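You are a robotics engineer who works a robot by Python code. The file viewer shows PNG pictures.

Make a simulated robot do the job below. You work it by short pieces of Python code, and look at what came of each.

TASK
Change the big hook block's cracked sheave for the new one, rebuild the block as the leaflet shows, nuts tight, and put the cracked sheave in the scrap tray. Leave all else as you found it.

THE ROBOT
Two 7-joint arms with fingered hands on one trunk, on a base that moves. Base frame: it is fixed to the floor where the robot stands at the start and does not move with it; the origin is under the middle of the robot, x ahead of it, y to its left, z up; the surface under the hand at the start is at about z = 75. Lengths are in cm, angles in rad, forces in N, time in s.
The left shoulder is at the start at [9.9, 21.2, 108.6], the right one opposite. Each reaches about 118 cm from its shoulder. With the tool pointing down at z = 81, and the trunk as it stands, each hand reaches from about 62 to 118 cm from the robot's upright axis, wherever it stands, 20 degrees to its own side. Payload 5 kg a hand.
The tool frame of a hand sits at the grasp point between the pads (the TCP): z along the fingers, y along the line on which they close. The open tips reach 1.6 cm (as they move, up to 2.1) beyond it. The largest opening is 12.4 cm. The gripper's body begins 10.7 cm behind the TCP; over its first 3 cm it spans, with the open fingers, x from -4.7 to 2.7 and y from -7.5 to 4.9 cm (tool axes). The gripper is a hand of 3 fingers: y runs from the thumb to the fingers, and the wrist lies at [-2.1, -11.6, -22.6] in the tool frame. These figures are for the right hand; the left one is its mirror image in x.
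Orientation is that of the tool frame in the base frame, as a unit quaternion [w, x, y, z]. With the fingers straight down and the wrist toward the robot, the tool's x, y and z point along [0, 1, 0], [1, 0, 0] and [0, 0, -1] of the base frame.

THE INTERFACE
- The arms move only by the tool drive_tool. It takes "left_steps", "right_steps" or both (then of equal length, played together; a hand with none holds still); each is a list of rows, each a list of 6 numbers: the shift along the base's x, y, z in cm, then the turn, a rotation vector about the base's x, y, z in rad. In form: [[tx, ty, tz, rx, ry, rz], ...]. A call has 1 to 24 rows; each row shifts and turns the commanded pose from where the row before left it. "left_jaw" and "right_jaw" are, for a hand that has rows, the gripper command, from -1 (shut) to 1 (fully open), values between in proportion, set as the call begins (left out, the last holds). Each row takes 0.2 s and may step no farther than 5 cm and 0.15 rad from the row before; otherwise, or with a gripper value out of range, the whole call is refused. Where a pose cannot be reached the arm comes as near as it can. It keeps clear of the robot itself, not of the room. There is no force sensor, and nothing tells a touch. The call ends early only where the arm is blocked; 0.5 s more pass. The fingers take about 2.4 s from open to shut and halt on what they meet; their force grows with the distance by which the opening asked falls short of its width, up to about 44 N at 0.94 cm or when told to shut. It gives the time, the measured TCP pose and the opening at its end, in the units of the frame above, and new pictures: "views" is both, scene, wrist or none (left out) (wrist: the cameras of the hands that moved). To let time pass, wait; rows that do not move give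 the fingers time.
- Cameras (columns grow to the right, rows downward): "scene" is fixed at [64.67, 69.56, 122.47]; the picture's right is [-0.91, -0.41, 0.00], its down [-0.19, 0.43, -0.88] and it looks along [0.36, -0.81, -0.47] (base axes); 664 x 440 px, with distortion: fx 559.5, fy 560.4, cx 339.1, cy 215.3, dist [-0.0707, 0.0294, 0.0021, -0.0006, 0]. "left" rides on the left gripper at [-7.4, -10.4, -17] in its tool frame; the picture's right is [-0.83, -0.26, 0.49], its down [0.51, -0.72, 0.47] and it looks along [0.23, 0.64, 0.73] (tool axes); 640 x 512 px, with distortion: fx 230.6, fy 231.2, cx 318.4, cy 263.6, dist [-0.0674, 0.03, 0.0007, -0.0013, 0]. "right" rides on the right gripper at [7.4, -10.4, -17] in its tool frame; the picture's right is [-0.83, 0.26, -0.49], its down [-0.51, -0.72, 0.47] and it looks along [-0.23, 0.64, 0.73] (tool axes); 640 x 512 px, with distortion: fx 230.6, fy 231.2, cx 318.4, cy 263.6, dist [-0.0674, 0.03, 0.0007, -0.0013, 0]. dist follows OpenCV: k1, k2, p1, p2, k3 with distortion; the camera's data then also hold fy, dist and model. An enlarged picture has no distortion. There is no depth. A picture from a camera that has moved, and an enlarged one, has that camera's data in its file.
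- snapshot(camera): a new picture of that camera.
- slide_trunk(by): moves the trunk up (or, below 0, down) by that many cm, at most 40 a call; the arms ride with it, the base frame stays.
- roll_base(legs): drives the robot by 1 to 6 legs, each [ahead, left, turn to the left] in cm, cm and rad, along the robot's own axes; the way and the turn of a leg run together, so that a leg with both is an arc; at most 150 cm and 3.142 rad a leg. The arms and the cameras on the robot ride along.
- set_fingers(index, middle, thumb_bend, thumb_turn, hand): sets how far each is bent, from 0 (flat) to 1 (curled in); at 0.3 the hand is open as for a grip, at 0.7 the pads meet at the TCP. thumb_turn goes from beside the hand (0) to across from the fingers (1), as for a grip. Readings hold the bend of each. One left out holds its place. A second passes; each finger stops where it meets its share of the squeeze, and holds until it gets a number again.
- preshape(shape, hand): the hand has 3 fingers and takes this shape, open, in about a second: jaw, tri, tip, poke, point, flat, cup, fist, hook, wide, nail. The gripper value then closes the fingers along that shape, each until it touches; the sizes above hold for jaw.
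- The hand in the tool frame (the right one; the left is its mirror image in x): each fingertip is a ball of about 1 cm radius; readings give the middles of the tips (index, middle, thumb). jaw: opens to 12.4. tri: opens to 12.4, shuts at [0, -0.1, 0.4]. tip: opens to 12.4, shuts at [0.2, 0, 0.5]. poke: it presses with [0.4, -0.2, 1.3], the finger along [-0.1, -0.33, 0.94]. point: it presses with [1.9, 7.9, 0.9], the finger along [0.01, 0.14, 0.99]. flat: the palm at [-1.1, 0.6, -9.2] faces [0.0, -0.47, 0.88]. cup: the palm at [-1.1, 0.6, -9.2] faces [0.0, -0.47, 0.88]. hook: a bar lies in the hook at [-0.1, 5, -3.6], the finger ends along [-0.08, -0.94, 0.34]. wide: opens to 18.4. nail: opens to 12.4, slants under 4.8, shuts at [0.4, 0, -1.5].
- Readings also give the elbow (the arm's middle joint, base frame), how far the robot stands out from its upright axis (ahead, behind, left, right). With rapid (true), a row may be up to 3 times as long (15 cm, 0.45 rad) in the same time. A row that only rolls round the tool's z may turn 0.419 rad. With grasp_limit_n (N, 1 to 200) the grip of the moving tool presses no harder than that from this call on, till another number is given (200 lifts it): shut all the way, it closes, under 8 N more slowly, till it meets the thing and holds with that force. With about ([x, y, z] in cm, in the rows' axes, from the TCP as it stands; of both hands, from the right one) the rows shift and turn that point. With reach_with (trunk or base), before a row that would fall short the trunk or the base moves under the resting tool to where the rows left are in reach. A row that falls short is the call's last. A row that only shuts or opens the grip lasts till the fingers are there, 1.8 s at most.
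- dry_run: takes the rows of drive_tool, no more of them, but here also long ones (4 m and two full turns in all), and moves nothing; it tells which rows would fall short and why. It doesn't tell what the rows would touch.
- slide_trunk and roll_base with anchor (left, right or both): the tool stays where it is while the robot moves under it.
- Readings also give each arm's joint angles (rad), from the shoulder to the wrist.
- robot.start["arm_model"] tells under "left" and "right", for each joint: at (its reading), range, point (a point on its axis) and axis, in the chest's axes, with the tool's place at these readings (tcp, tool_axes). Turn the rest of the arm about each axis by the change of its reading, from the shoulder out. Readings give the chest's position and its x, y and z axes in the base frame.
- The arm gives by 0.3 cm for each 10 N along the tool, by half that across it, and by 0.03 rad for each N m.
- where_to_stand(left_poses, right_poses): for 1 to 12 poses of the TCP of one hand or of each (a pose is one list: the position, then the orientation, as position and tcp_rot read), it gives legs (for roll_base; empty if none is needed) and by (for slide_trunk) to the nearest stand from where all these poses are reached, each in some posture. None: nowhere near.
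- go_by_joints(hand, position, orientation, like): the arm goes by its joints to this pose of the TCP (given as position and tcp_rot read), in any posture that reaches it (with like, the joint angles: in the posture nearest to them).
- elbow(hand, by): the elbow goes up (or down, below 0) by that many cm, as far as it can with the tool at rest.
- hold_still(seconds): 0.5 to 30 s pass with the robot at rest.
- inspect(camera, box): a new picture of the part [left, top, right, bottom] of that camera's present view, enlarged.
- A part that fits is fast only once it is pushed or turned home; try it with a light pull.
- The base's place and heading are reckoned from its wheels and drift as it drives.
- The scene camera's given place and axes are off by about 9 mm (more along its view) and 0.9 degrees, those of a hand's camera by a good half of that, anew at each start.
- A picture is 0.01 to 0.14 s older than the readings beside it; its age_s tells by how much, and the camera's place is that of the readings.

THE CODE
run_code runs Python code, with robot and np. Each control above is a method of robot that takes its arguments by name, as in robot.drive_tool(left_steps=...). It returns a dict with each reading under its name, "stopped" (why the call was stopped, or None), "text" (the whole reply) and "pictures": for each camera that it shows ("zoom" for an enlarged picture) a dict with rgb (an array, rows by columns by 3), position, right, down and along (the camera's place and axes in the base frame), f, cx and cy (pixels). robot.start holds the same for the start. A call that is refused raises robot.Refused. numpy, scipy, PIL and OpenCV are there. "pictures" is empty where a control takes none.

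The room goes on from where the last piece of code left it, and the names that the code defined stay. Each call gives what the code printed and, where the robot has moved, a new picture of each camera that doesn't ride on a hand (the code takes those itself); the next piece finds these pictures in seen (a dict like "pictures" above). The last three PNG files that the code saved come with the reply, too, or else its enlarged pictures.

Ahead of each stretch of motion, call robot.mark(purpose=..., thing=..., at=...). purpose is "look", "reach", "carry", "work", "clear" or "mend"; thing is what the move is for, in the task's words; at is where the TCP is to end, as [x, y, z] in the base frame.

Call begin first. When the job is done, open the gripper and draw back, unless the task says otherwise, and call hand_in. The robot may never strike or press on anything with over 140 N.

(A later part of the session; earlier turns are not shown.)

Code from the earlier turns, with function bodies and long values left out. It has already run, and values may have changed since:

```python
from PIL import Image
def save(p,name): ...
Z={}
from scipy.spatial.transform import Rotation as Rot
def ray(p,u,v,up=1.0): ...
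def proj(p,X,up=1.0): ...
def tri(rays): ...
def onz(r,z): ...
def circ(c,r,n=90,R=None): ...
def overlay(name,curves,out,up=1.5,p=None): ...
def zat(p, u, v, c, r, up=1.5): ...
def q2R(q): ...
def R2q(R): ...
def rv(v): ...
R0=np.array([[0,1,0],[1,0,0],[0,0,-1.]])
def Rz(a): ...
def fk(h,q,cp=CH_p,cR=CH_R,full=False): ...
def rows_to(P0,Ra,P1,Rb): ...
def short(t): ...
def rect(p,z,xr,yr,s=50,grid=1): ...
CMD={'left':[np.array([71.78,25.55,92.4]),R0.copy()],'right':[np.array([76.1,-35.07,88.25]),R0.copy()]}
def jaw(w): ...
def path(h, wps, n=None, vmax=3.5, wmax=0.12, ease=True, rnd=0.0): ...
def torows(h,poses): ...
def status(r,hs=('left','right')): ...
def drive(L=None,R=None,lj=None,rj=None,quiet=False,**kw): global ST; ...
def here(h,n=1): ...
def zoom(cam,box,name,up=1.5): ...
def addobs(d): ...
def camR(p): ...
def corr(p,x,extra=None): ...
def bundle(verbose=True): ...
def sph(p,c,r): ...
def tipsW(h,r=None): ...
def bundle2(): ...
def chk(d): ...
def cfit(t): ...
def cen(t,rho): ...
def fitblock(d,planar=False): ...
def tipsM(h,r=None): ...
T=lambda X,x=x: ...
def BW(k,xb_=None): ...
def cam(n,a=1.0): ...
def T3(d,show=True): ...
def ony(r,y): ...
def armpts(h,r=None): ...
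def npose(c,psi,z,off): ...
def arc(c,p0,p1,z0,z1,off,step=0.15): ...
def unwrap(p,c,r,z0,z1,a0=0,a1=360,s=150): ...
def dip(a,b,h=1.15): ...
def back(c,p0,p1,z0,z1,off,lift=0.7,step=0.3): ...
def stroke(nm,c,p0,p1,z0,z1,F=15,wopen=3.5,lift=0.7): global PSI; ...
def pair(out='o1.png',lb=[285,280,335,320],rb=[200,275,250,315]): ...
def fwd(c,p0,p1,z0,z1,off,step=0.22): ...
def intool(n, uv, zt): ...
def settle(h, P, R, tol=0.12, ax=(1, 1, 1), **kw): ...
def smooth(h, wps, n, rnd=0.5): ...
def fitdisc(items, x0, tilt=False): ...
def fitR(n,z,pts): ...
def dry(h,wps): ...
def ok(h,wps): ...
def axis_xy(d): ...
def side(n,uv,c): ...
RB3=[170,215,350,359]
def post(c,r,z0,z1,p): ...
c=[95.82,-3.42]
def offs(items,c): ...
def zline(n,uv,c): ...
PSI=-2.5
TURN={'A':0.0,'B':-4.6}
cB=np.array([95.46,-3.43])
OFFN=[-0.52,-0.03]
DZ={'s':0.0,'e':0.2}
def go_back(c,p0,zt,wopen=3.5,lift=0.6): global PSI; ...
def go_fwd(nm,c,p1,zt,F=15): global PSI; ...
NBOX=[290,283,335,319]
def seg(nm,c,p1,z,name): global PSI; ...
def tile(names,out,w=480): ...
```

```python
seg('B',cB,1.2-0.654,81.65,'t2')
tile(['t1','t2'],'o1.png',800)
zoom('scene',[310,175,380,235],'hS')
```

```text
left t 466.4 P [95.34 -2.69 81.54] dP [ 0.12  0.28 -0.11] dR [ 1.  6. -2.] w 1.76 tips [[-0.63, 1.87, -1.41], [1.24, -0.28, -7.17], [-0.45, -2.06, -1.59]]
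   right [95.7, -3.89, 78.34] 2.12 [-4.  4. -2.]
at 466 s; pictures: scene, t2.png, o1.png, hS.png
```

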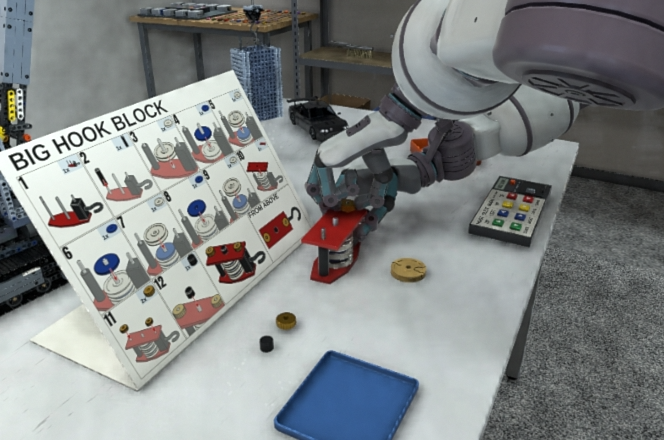

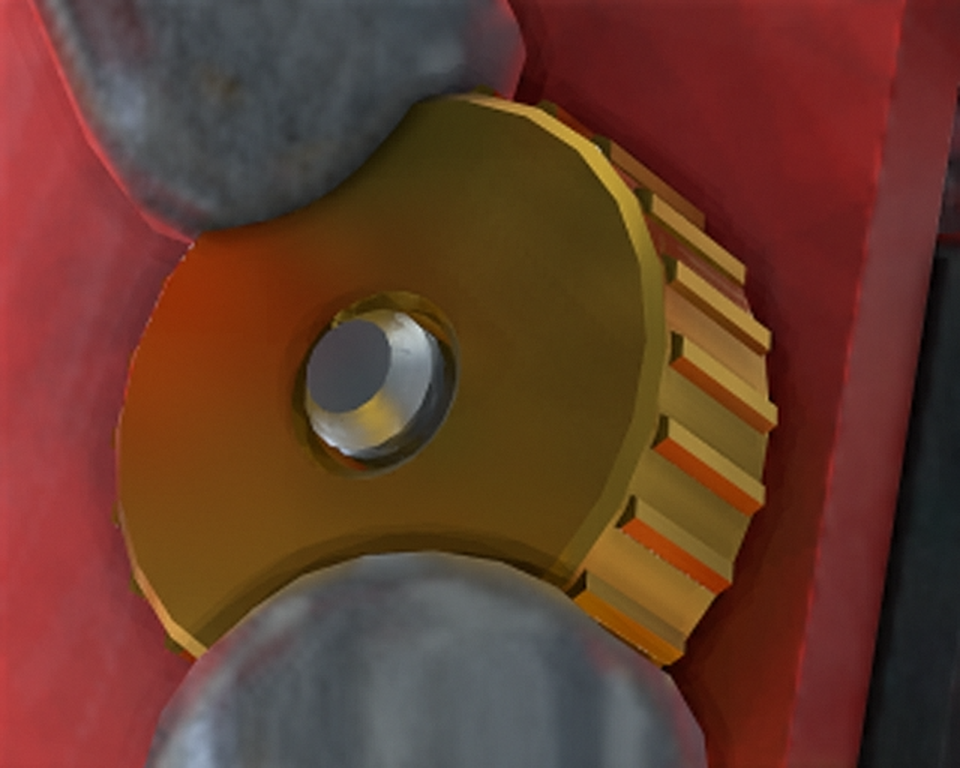

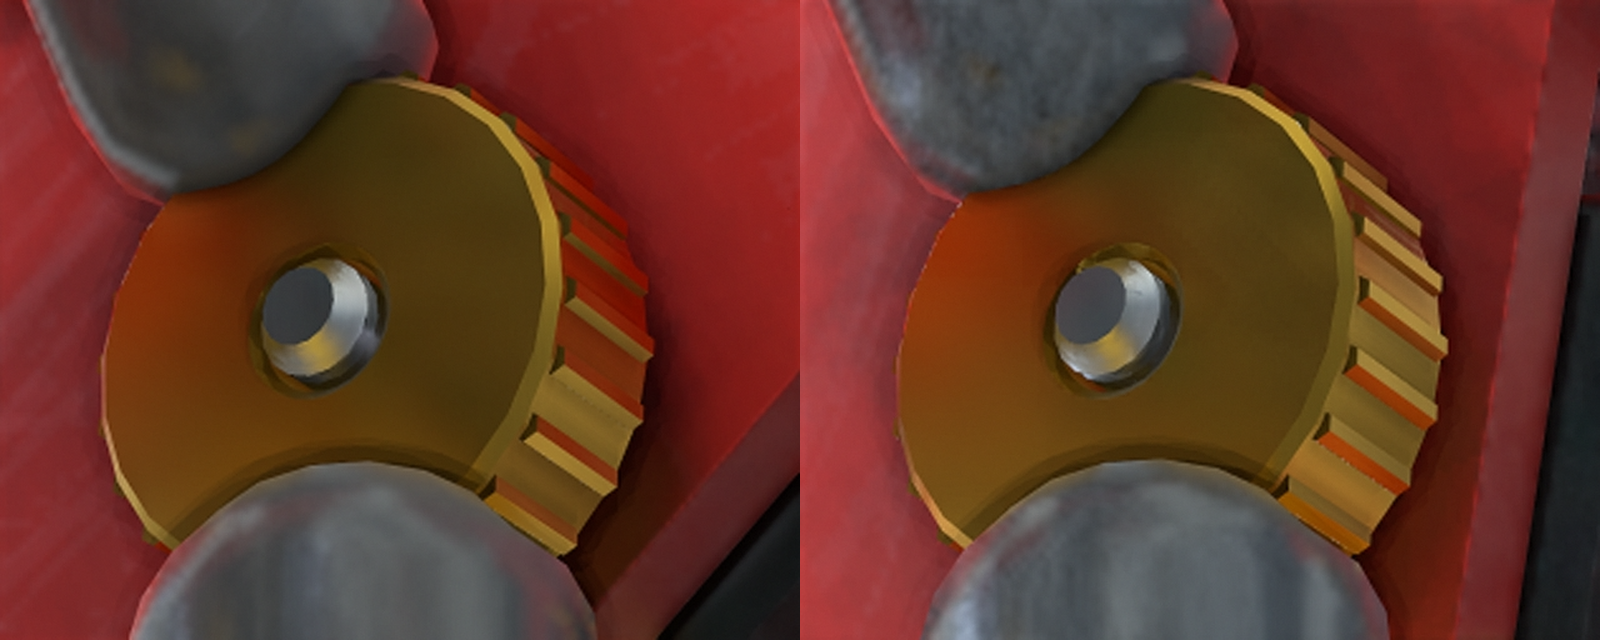

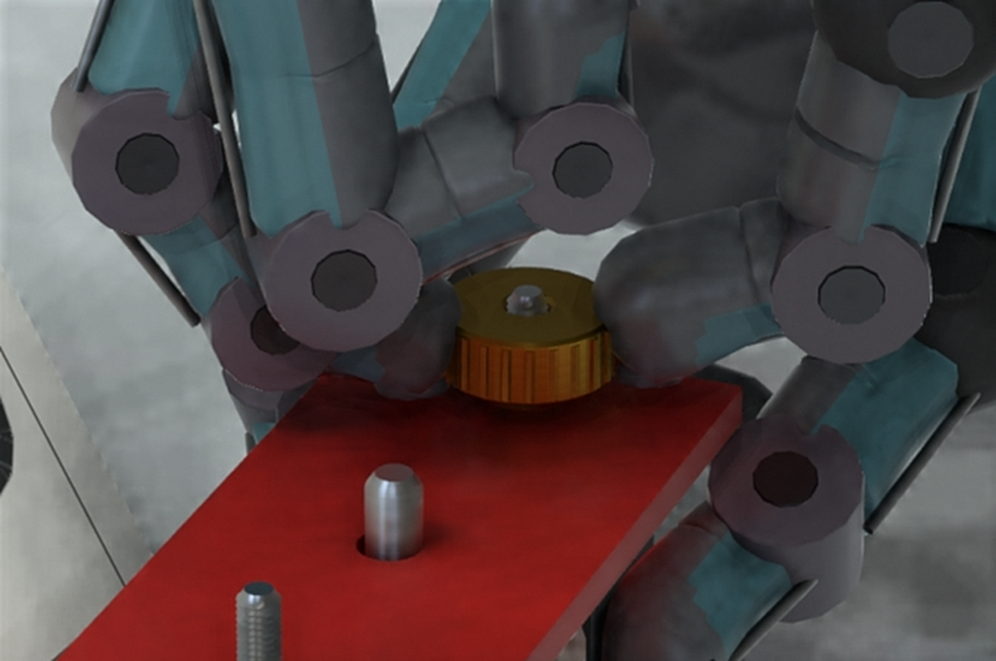

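```python
seg('B',cB,PSI-1.44,81.65,'t3')
tile(['t2','t3'],'o1.png',800)
zoom('scene',[310,175,380,235],'hS')
```

```text
left t 469.0 P [96.06 -2.96 81.73] dP [0.18 0.17 0.08] dR [2. 1. 0.] w 1.73 tips [[-0.63, 1.87, -1.41], [1.24, -0.28, -7.17], [-0.45, -2.06, -1.59]]
   right [95.8, -3.67, 78.31] 2.11 [-5.  1.  0.]
at 469 s; pictures: scene, t3.png, o1.png, hS.png
```

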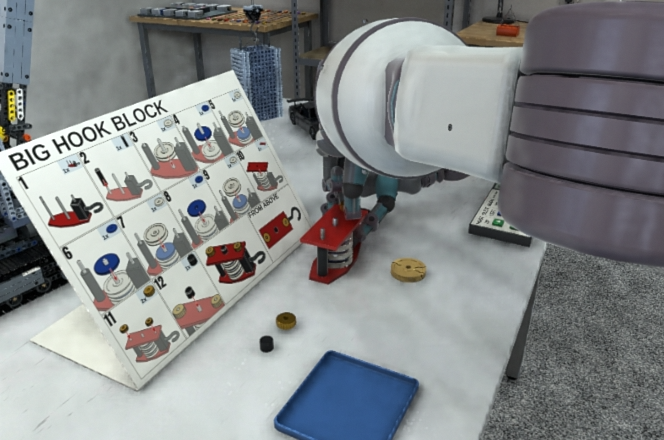

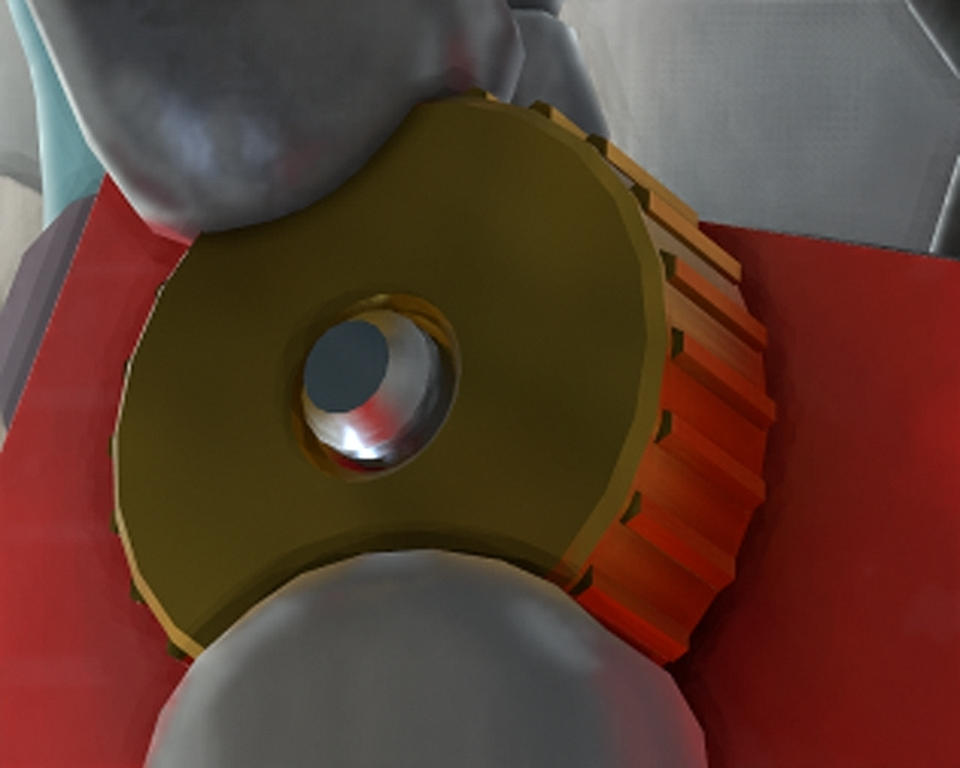

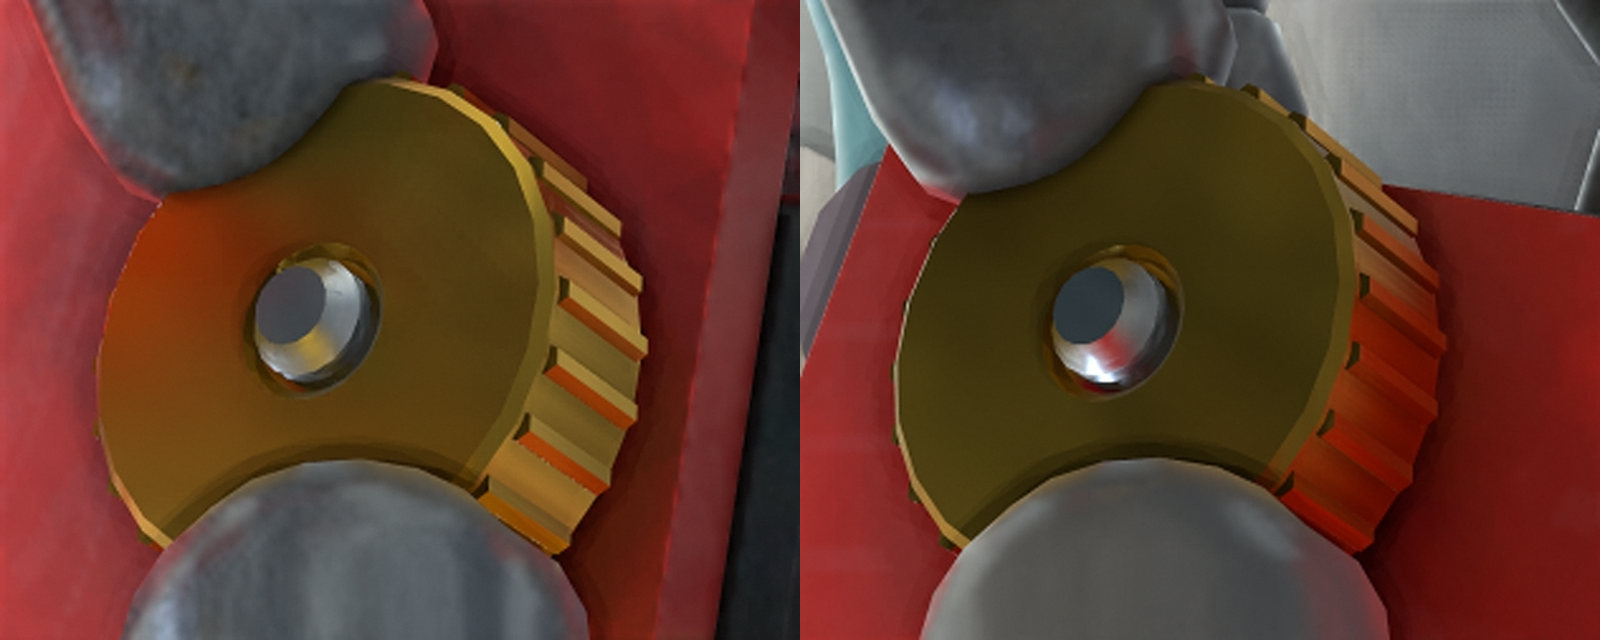

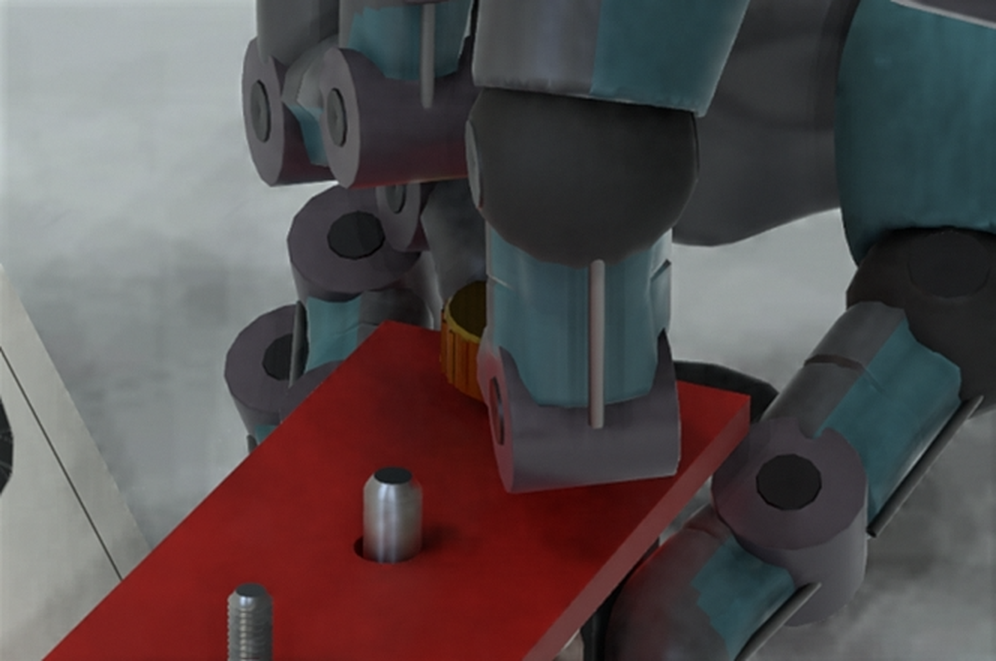

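```python
drive(here('left')+back(cB,PSI,0.9,81.65,81.68,OFFN,0.25),lj=3.3,rapid=True); PSI=0.9
zoom('left',NBOX,'t4'); zoom('scene',[310,175,380,235],'hS0')
drive(here('left'),lj=0,grasp_limit_n=35)
zoom('left',NBOX,'t5')
seg('B',cB,PSI-0.654,81.68,'t6')
tile(['t4','t5','t6'],'o1.png',640)
zoom('scene',[310,175,380,235],'hS'); tile(['hS0','hS'],'o2.png',900)
```

```text
left t 472.0 P [95.06 -2.94 81.55] dP [-0.01  0.14 -0.13] dR [-1.  3.  0.] w 3.38 tips [[-0.49, 2.75, -1.46], [1.3, -0.35, -5.71], [-0.29, -2.8, -1.77]]
left t 473.5 P [95.18 -2.86 81.55] dP [ 0.11  0.22 -0.13] dR [-3.  3.  0.] w 1.76 tips [[-0.5, 1.81, -1.57], [1.29, -0.42, -6.57], [-0.24, -2.09, -1.72]]
left t 475.0 P [95.48 -2.71 81.64] dP [ 0.12  0.21 -0.04] dR [-2.  7.  3.] w 1.72 tips [[-0.5, 1.81, -1.57], [1.34, -0.32, -7.15], [-0.52, -1.95, -1.85]]
   right [95.94, -3.99, 78.29] 2.11 [-6.  2. -7.]
at 475 s; pictures: scene, o1.png, hS.png, o2.png
```

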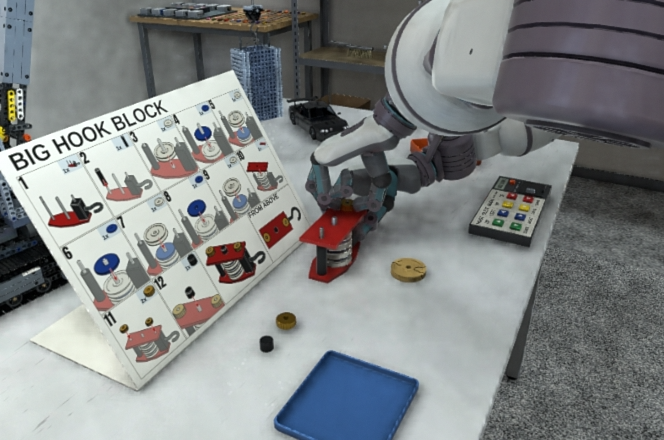

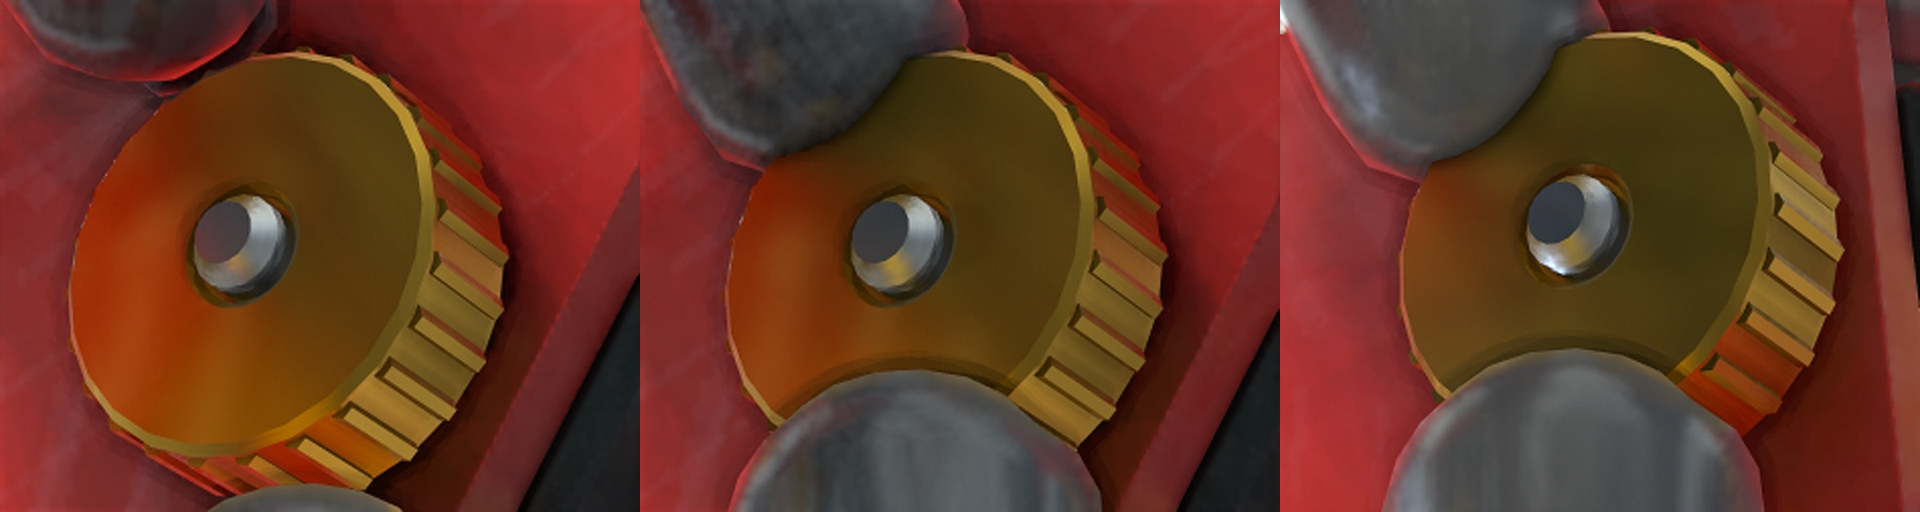

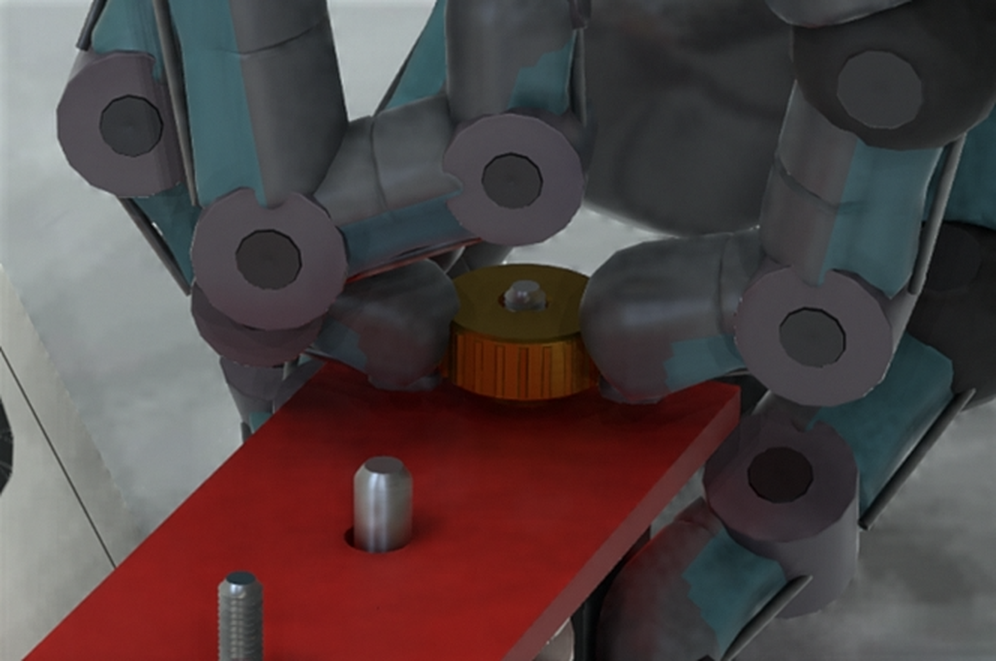

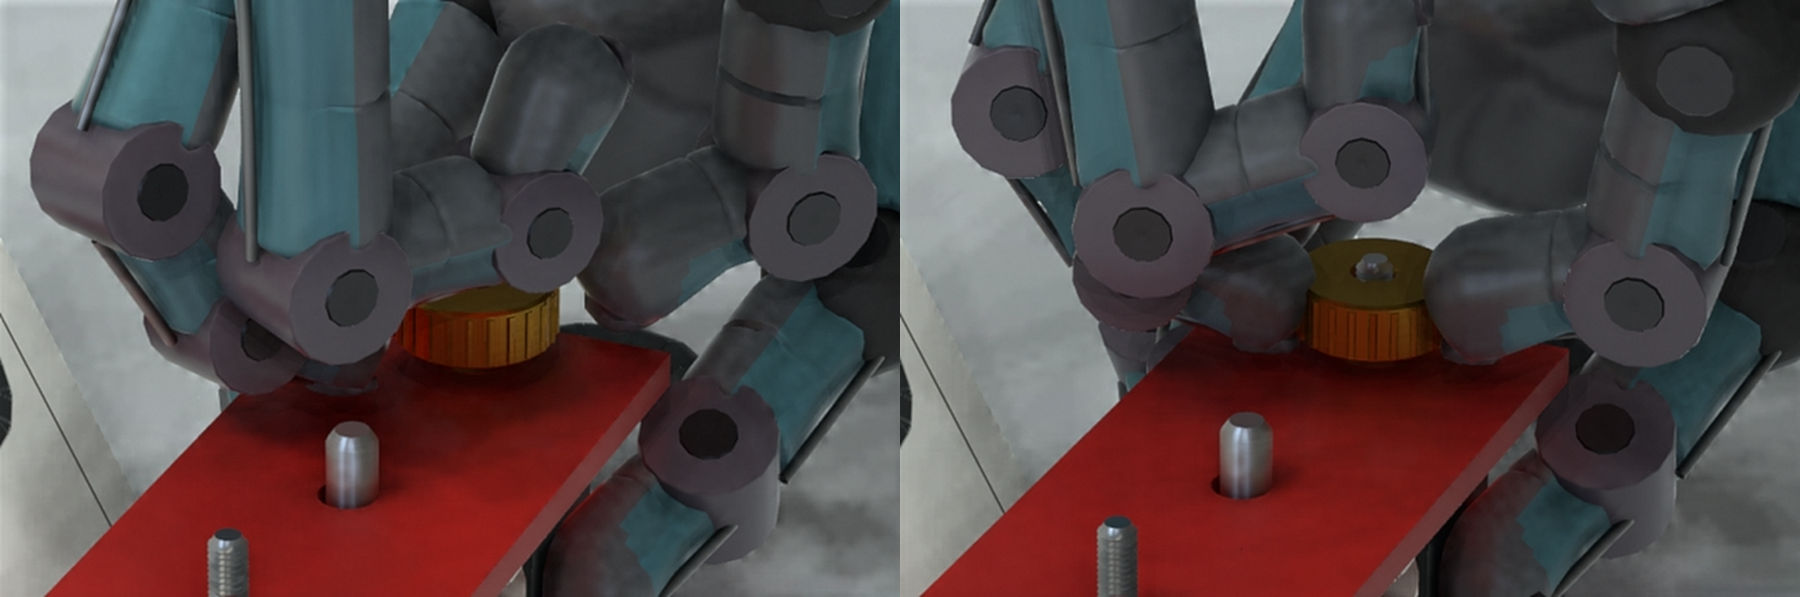

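```python
GB=[336,196,360,214]
zoom('scene',GB,'u0')
seg('B',cB,PSI-0.393,81.68,'t7')
zoom('scene',GB,'u1')
tile(['t6','t7'],'o1.png',800); 
Image.fromarray(np.vstack([Z['u0']['rgb'],Z['u1']['rgb']])).resize((996,1320),Image.LANCZOS).save('o2.png')
```

```text
left t 476.1 P [95.75 -2.55 81.64] dP [ 0.18  0.37 -0.04] dR [ 1. -2.  7.] w 1.67 tips [[-0.48, 1.72, -1.44], [1.34, -0.32, -7.15], [-0.43, -2.04, -1.72]]
   right [95.92, -4.04, 78.44] 2.17 [-4.  1. -7.]
at 476 s; pictures: scene, u1.png, o1.png, o2.png
```

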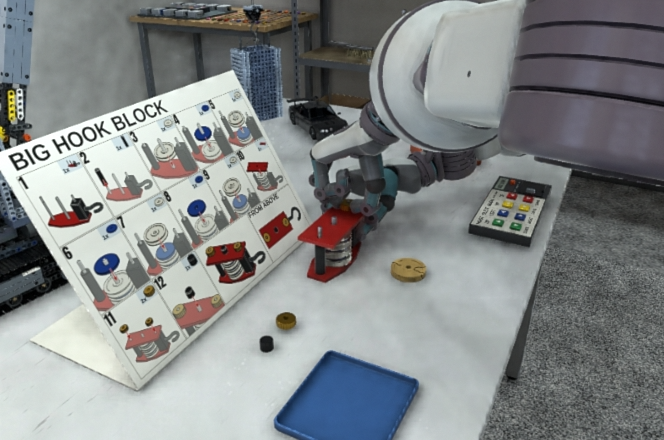

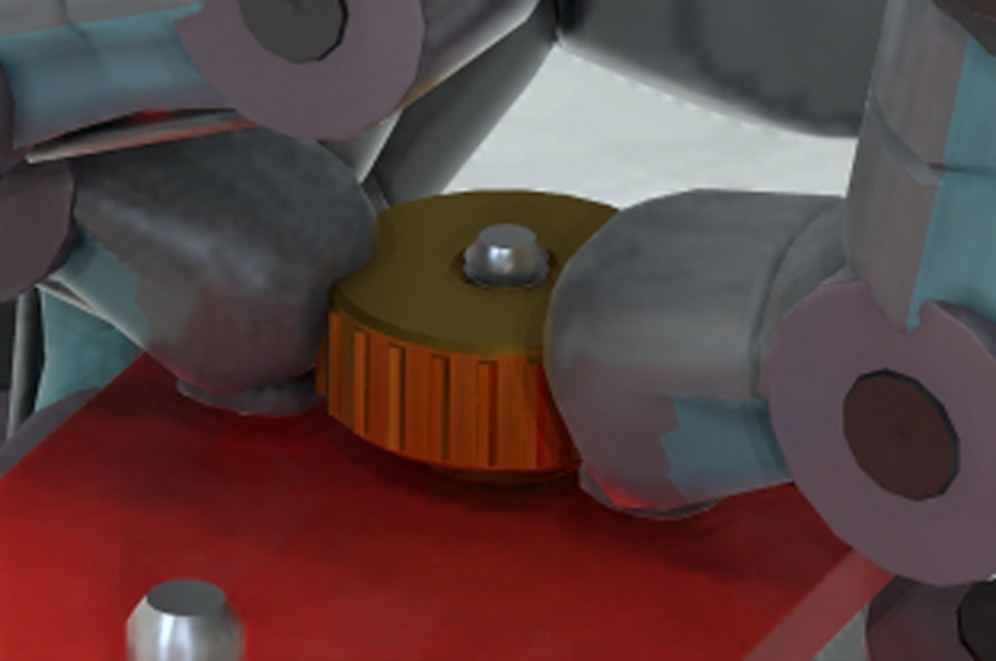

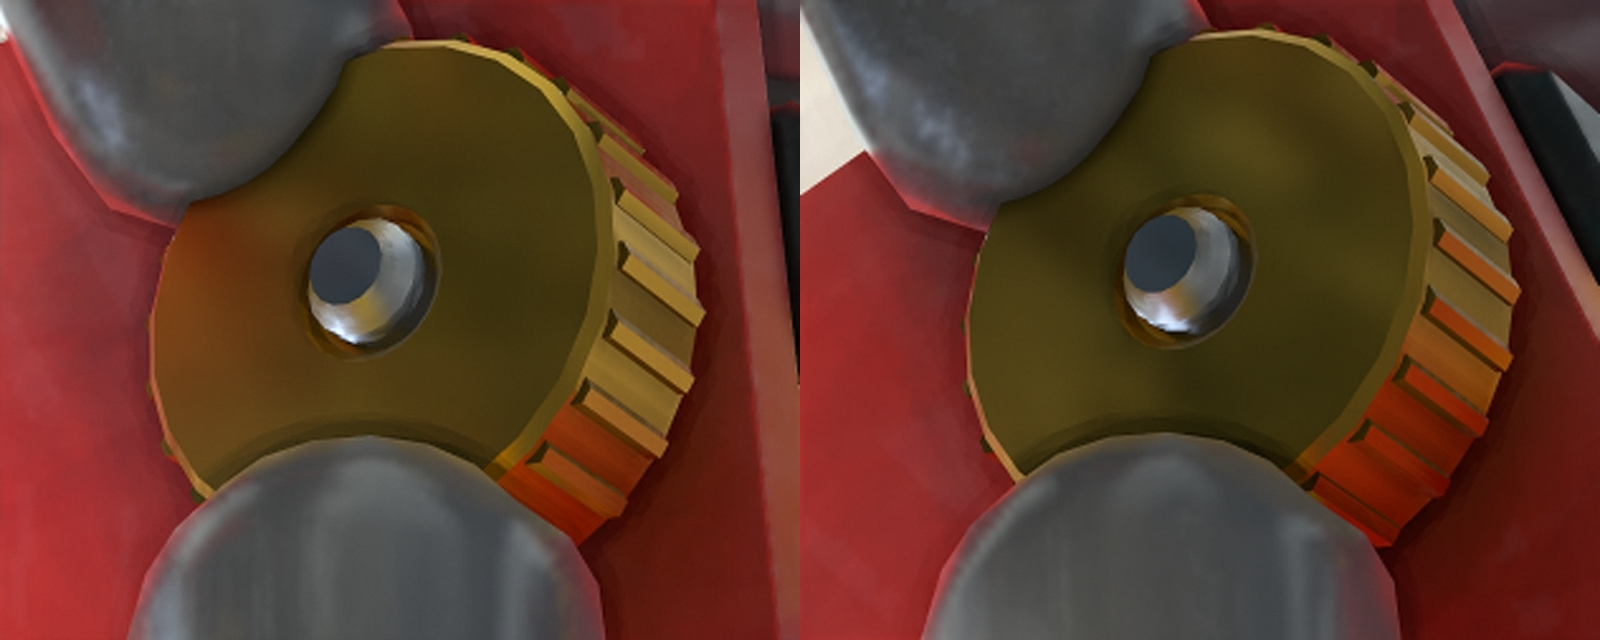

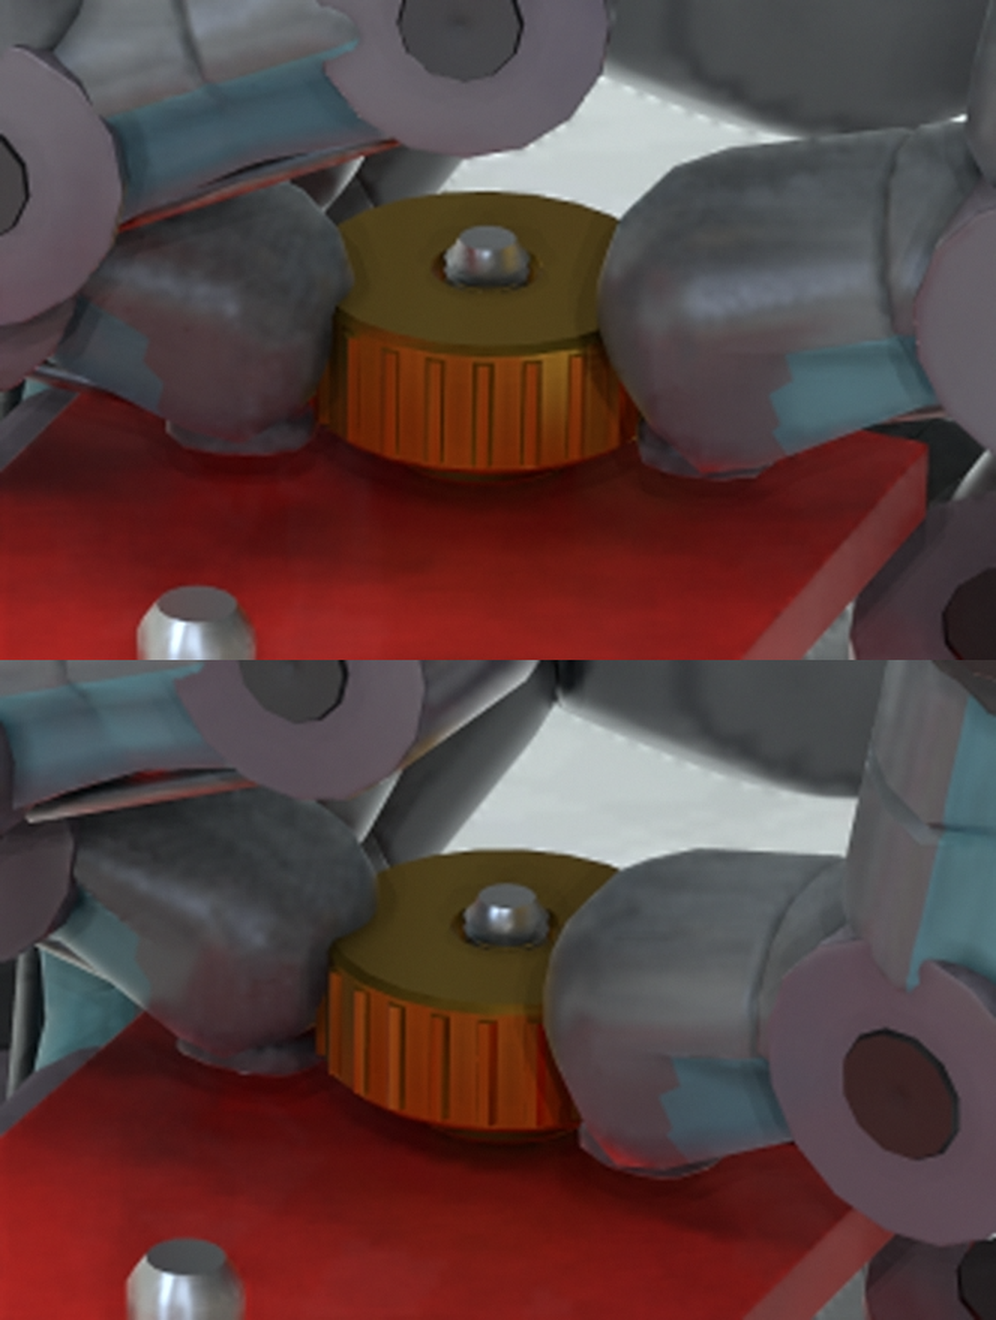

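```python
GB2=[310,190,370,235]
zoom('scene',GB2,'v0'); zoom('scene',GB,'u0')
seg('B',cB,PSI-0.13,81.68,'t8')
zoom('scene',GB,'u1'); zoom('scene',GB2,'v1')
tile(['t7','t8'],'o1.png',800); 
Image.fromarray(np.vstack([Z['u0']['rgb'],Z['u1']['rgb']])).resize((996,1320),Image.LANCZOS).save('o2.png')
Image.fromarray(np.vstack([Z['v0']['rgb'],Z['v1']['rgb']])).resize((996,1320),Image.LANCZOS).save('o3.png')
```

```text
left t 476.8 P [95.88 -2.5  81.63] dP [ 0.25  0.44 -0.05] dR [ 3. 10.  5.] w 1.53 tips [[-0.48, 1.72, -1.44], [1.34, -0.32, -7.15], [-0.3, -1.98, -1.69]]
   right [95.88, -4.06, 78.49] 2.18 [-4. -1. -5.]
at 477 s; pictures: scene, o1.png, o2.png, o3.png
```

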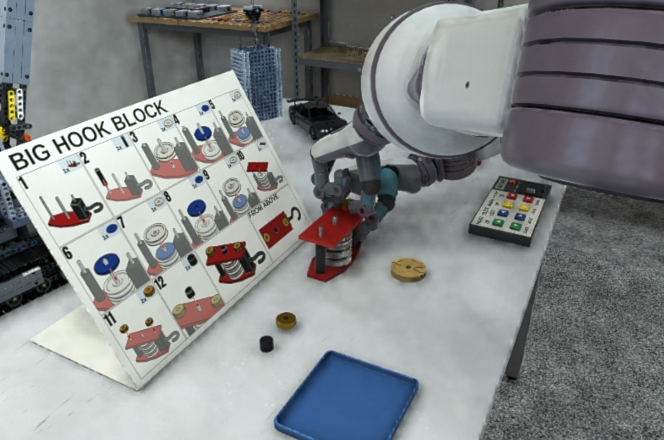

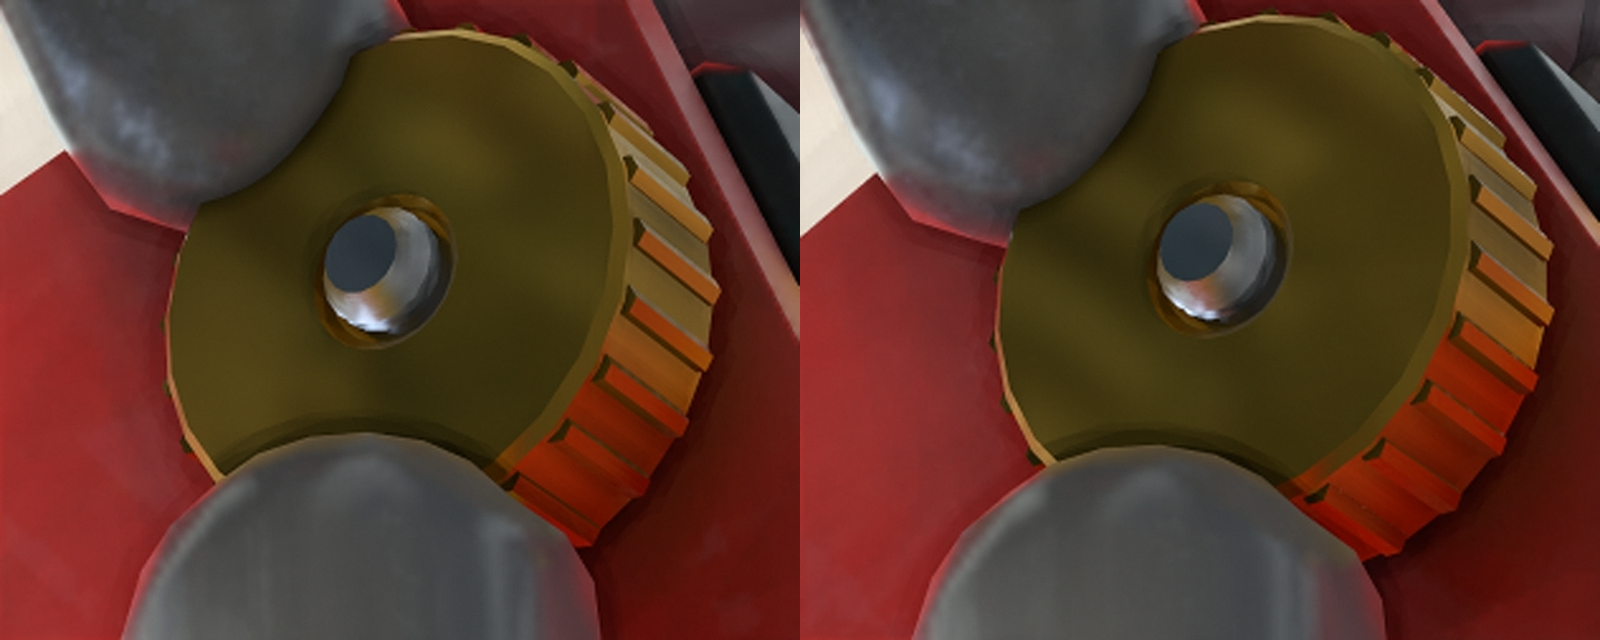

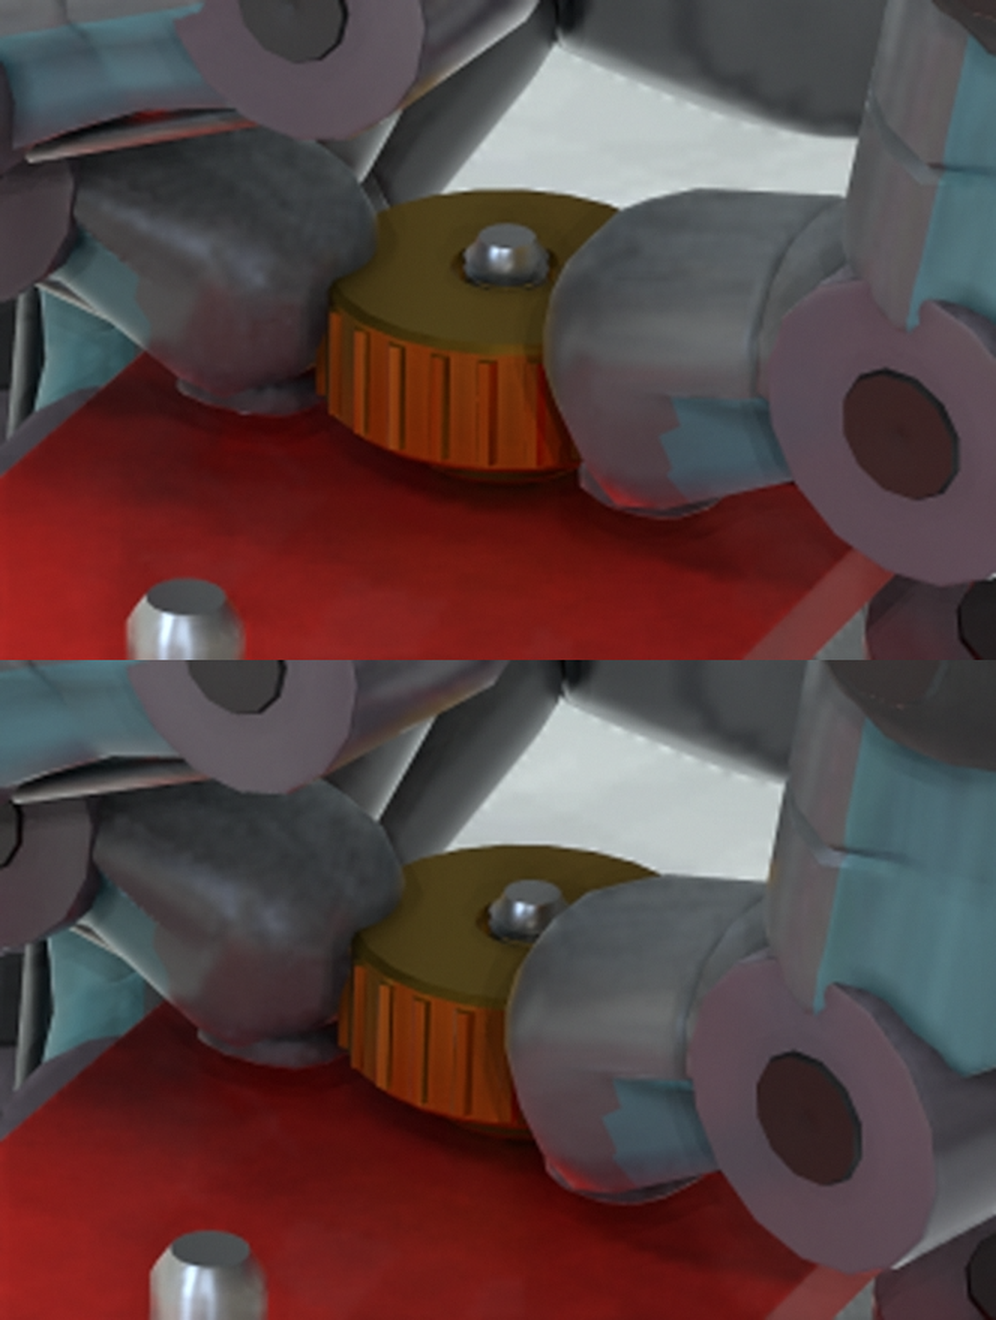

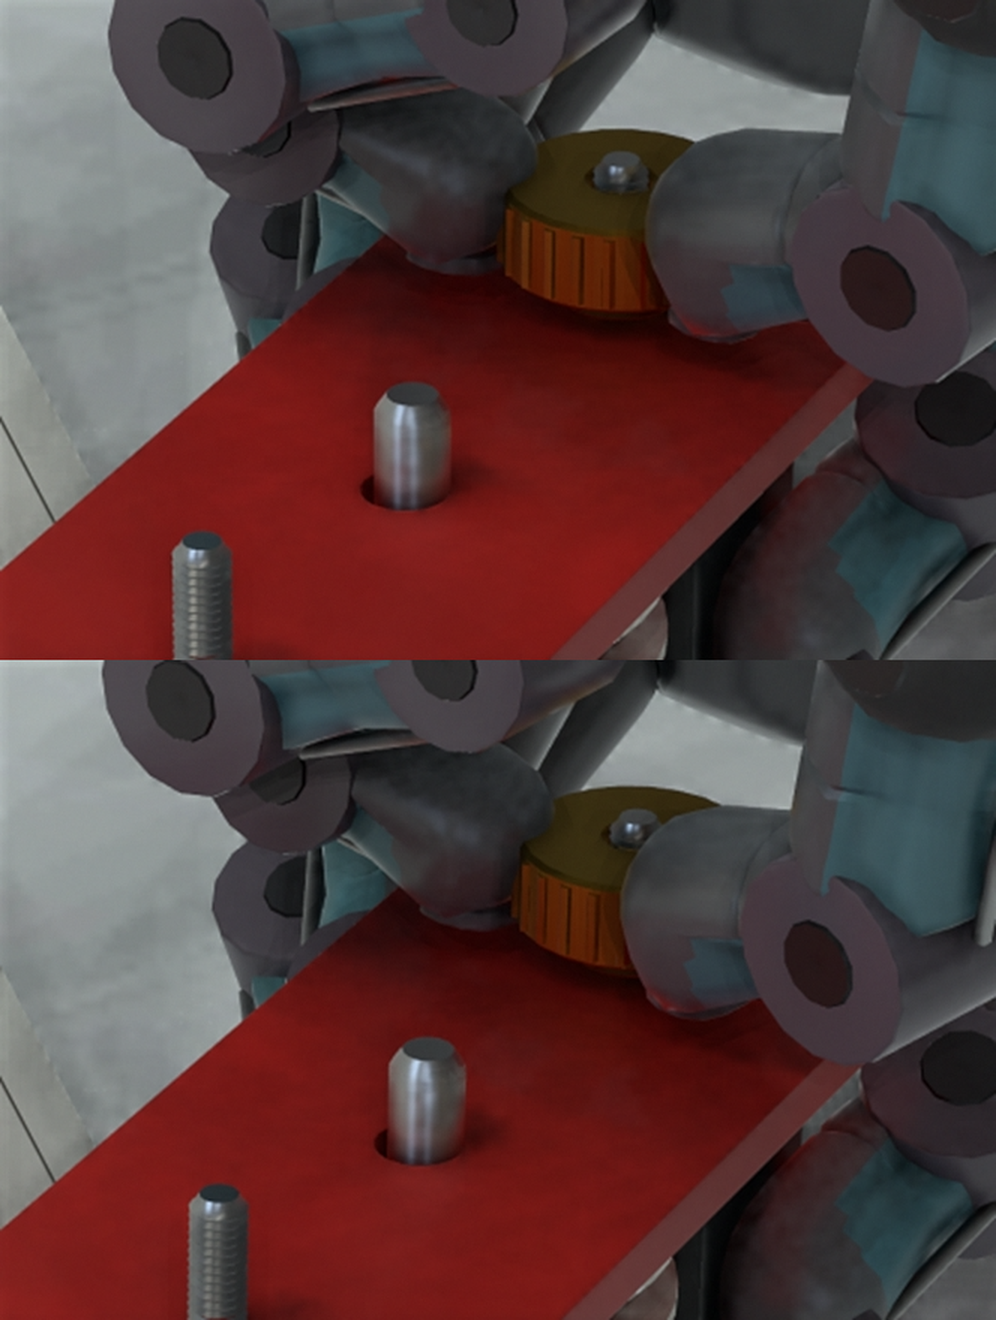

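```python
robot.mark(purpose='clear',thing='nut',at=[95.6,-2.5,85])
drive(here('left'),lj=3.9)
robot.mark(purpose='reach',thing='second nut',at=[94.9,19.15,74.87])
PG=np.array([94.9,19.15,74.87])
drive(path('left',[([95.6,-2.7,84.6],CMD['left'][1]),([95.3,3,85.6],R0),([95.0,12,84.5],R0),(PG+[0,-0.8,6],R0),(PG+[0,0,2.6],R0)],vmax=3.4,rnd=0.6))
zoom('left',[280,260,360,340],'bL'); zoom('scene',[250,290,330,360],'bS'); zoom('right',RB3,'hR')
```

```text
left t 478.4 P [95.82 -2.86 81.63] dP [ 0.19  0.08 -0.05] dR [1. 6. 3.] w 3.9 tips [[-0.42, 3.04, -1.39], [1.36, -0.39, -5.7], [-0.28, -3.11, -1.65]]
left t 481.2 P [94.95 19.33 77.38] dP [ 0.05  0.18 -0.09] dR [0. 3. 3.] w 3.91 tips [[-0.39, 2.93, -1.36], [1.36, -0.39, -5.7], [-0.28, -3.11, -1.65]]
at 481 s; pictures: scene, bL.png, bS.png, hR.png
```

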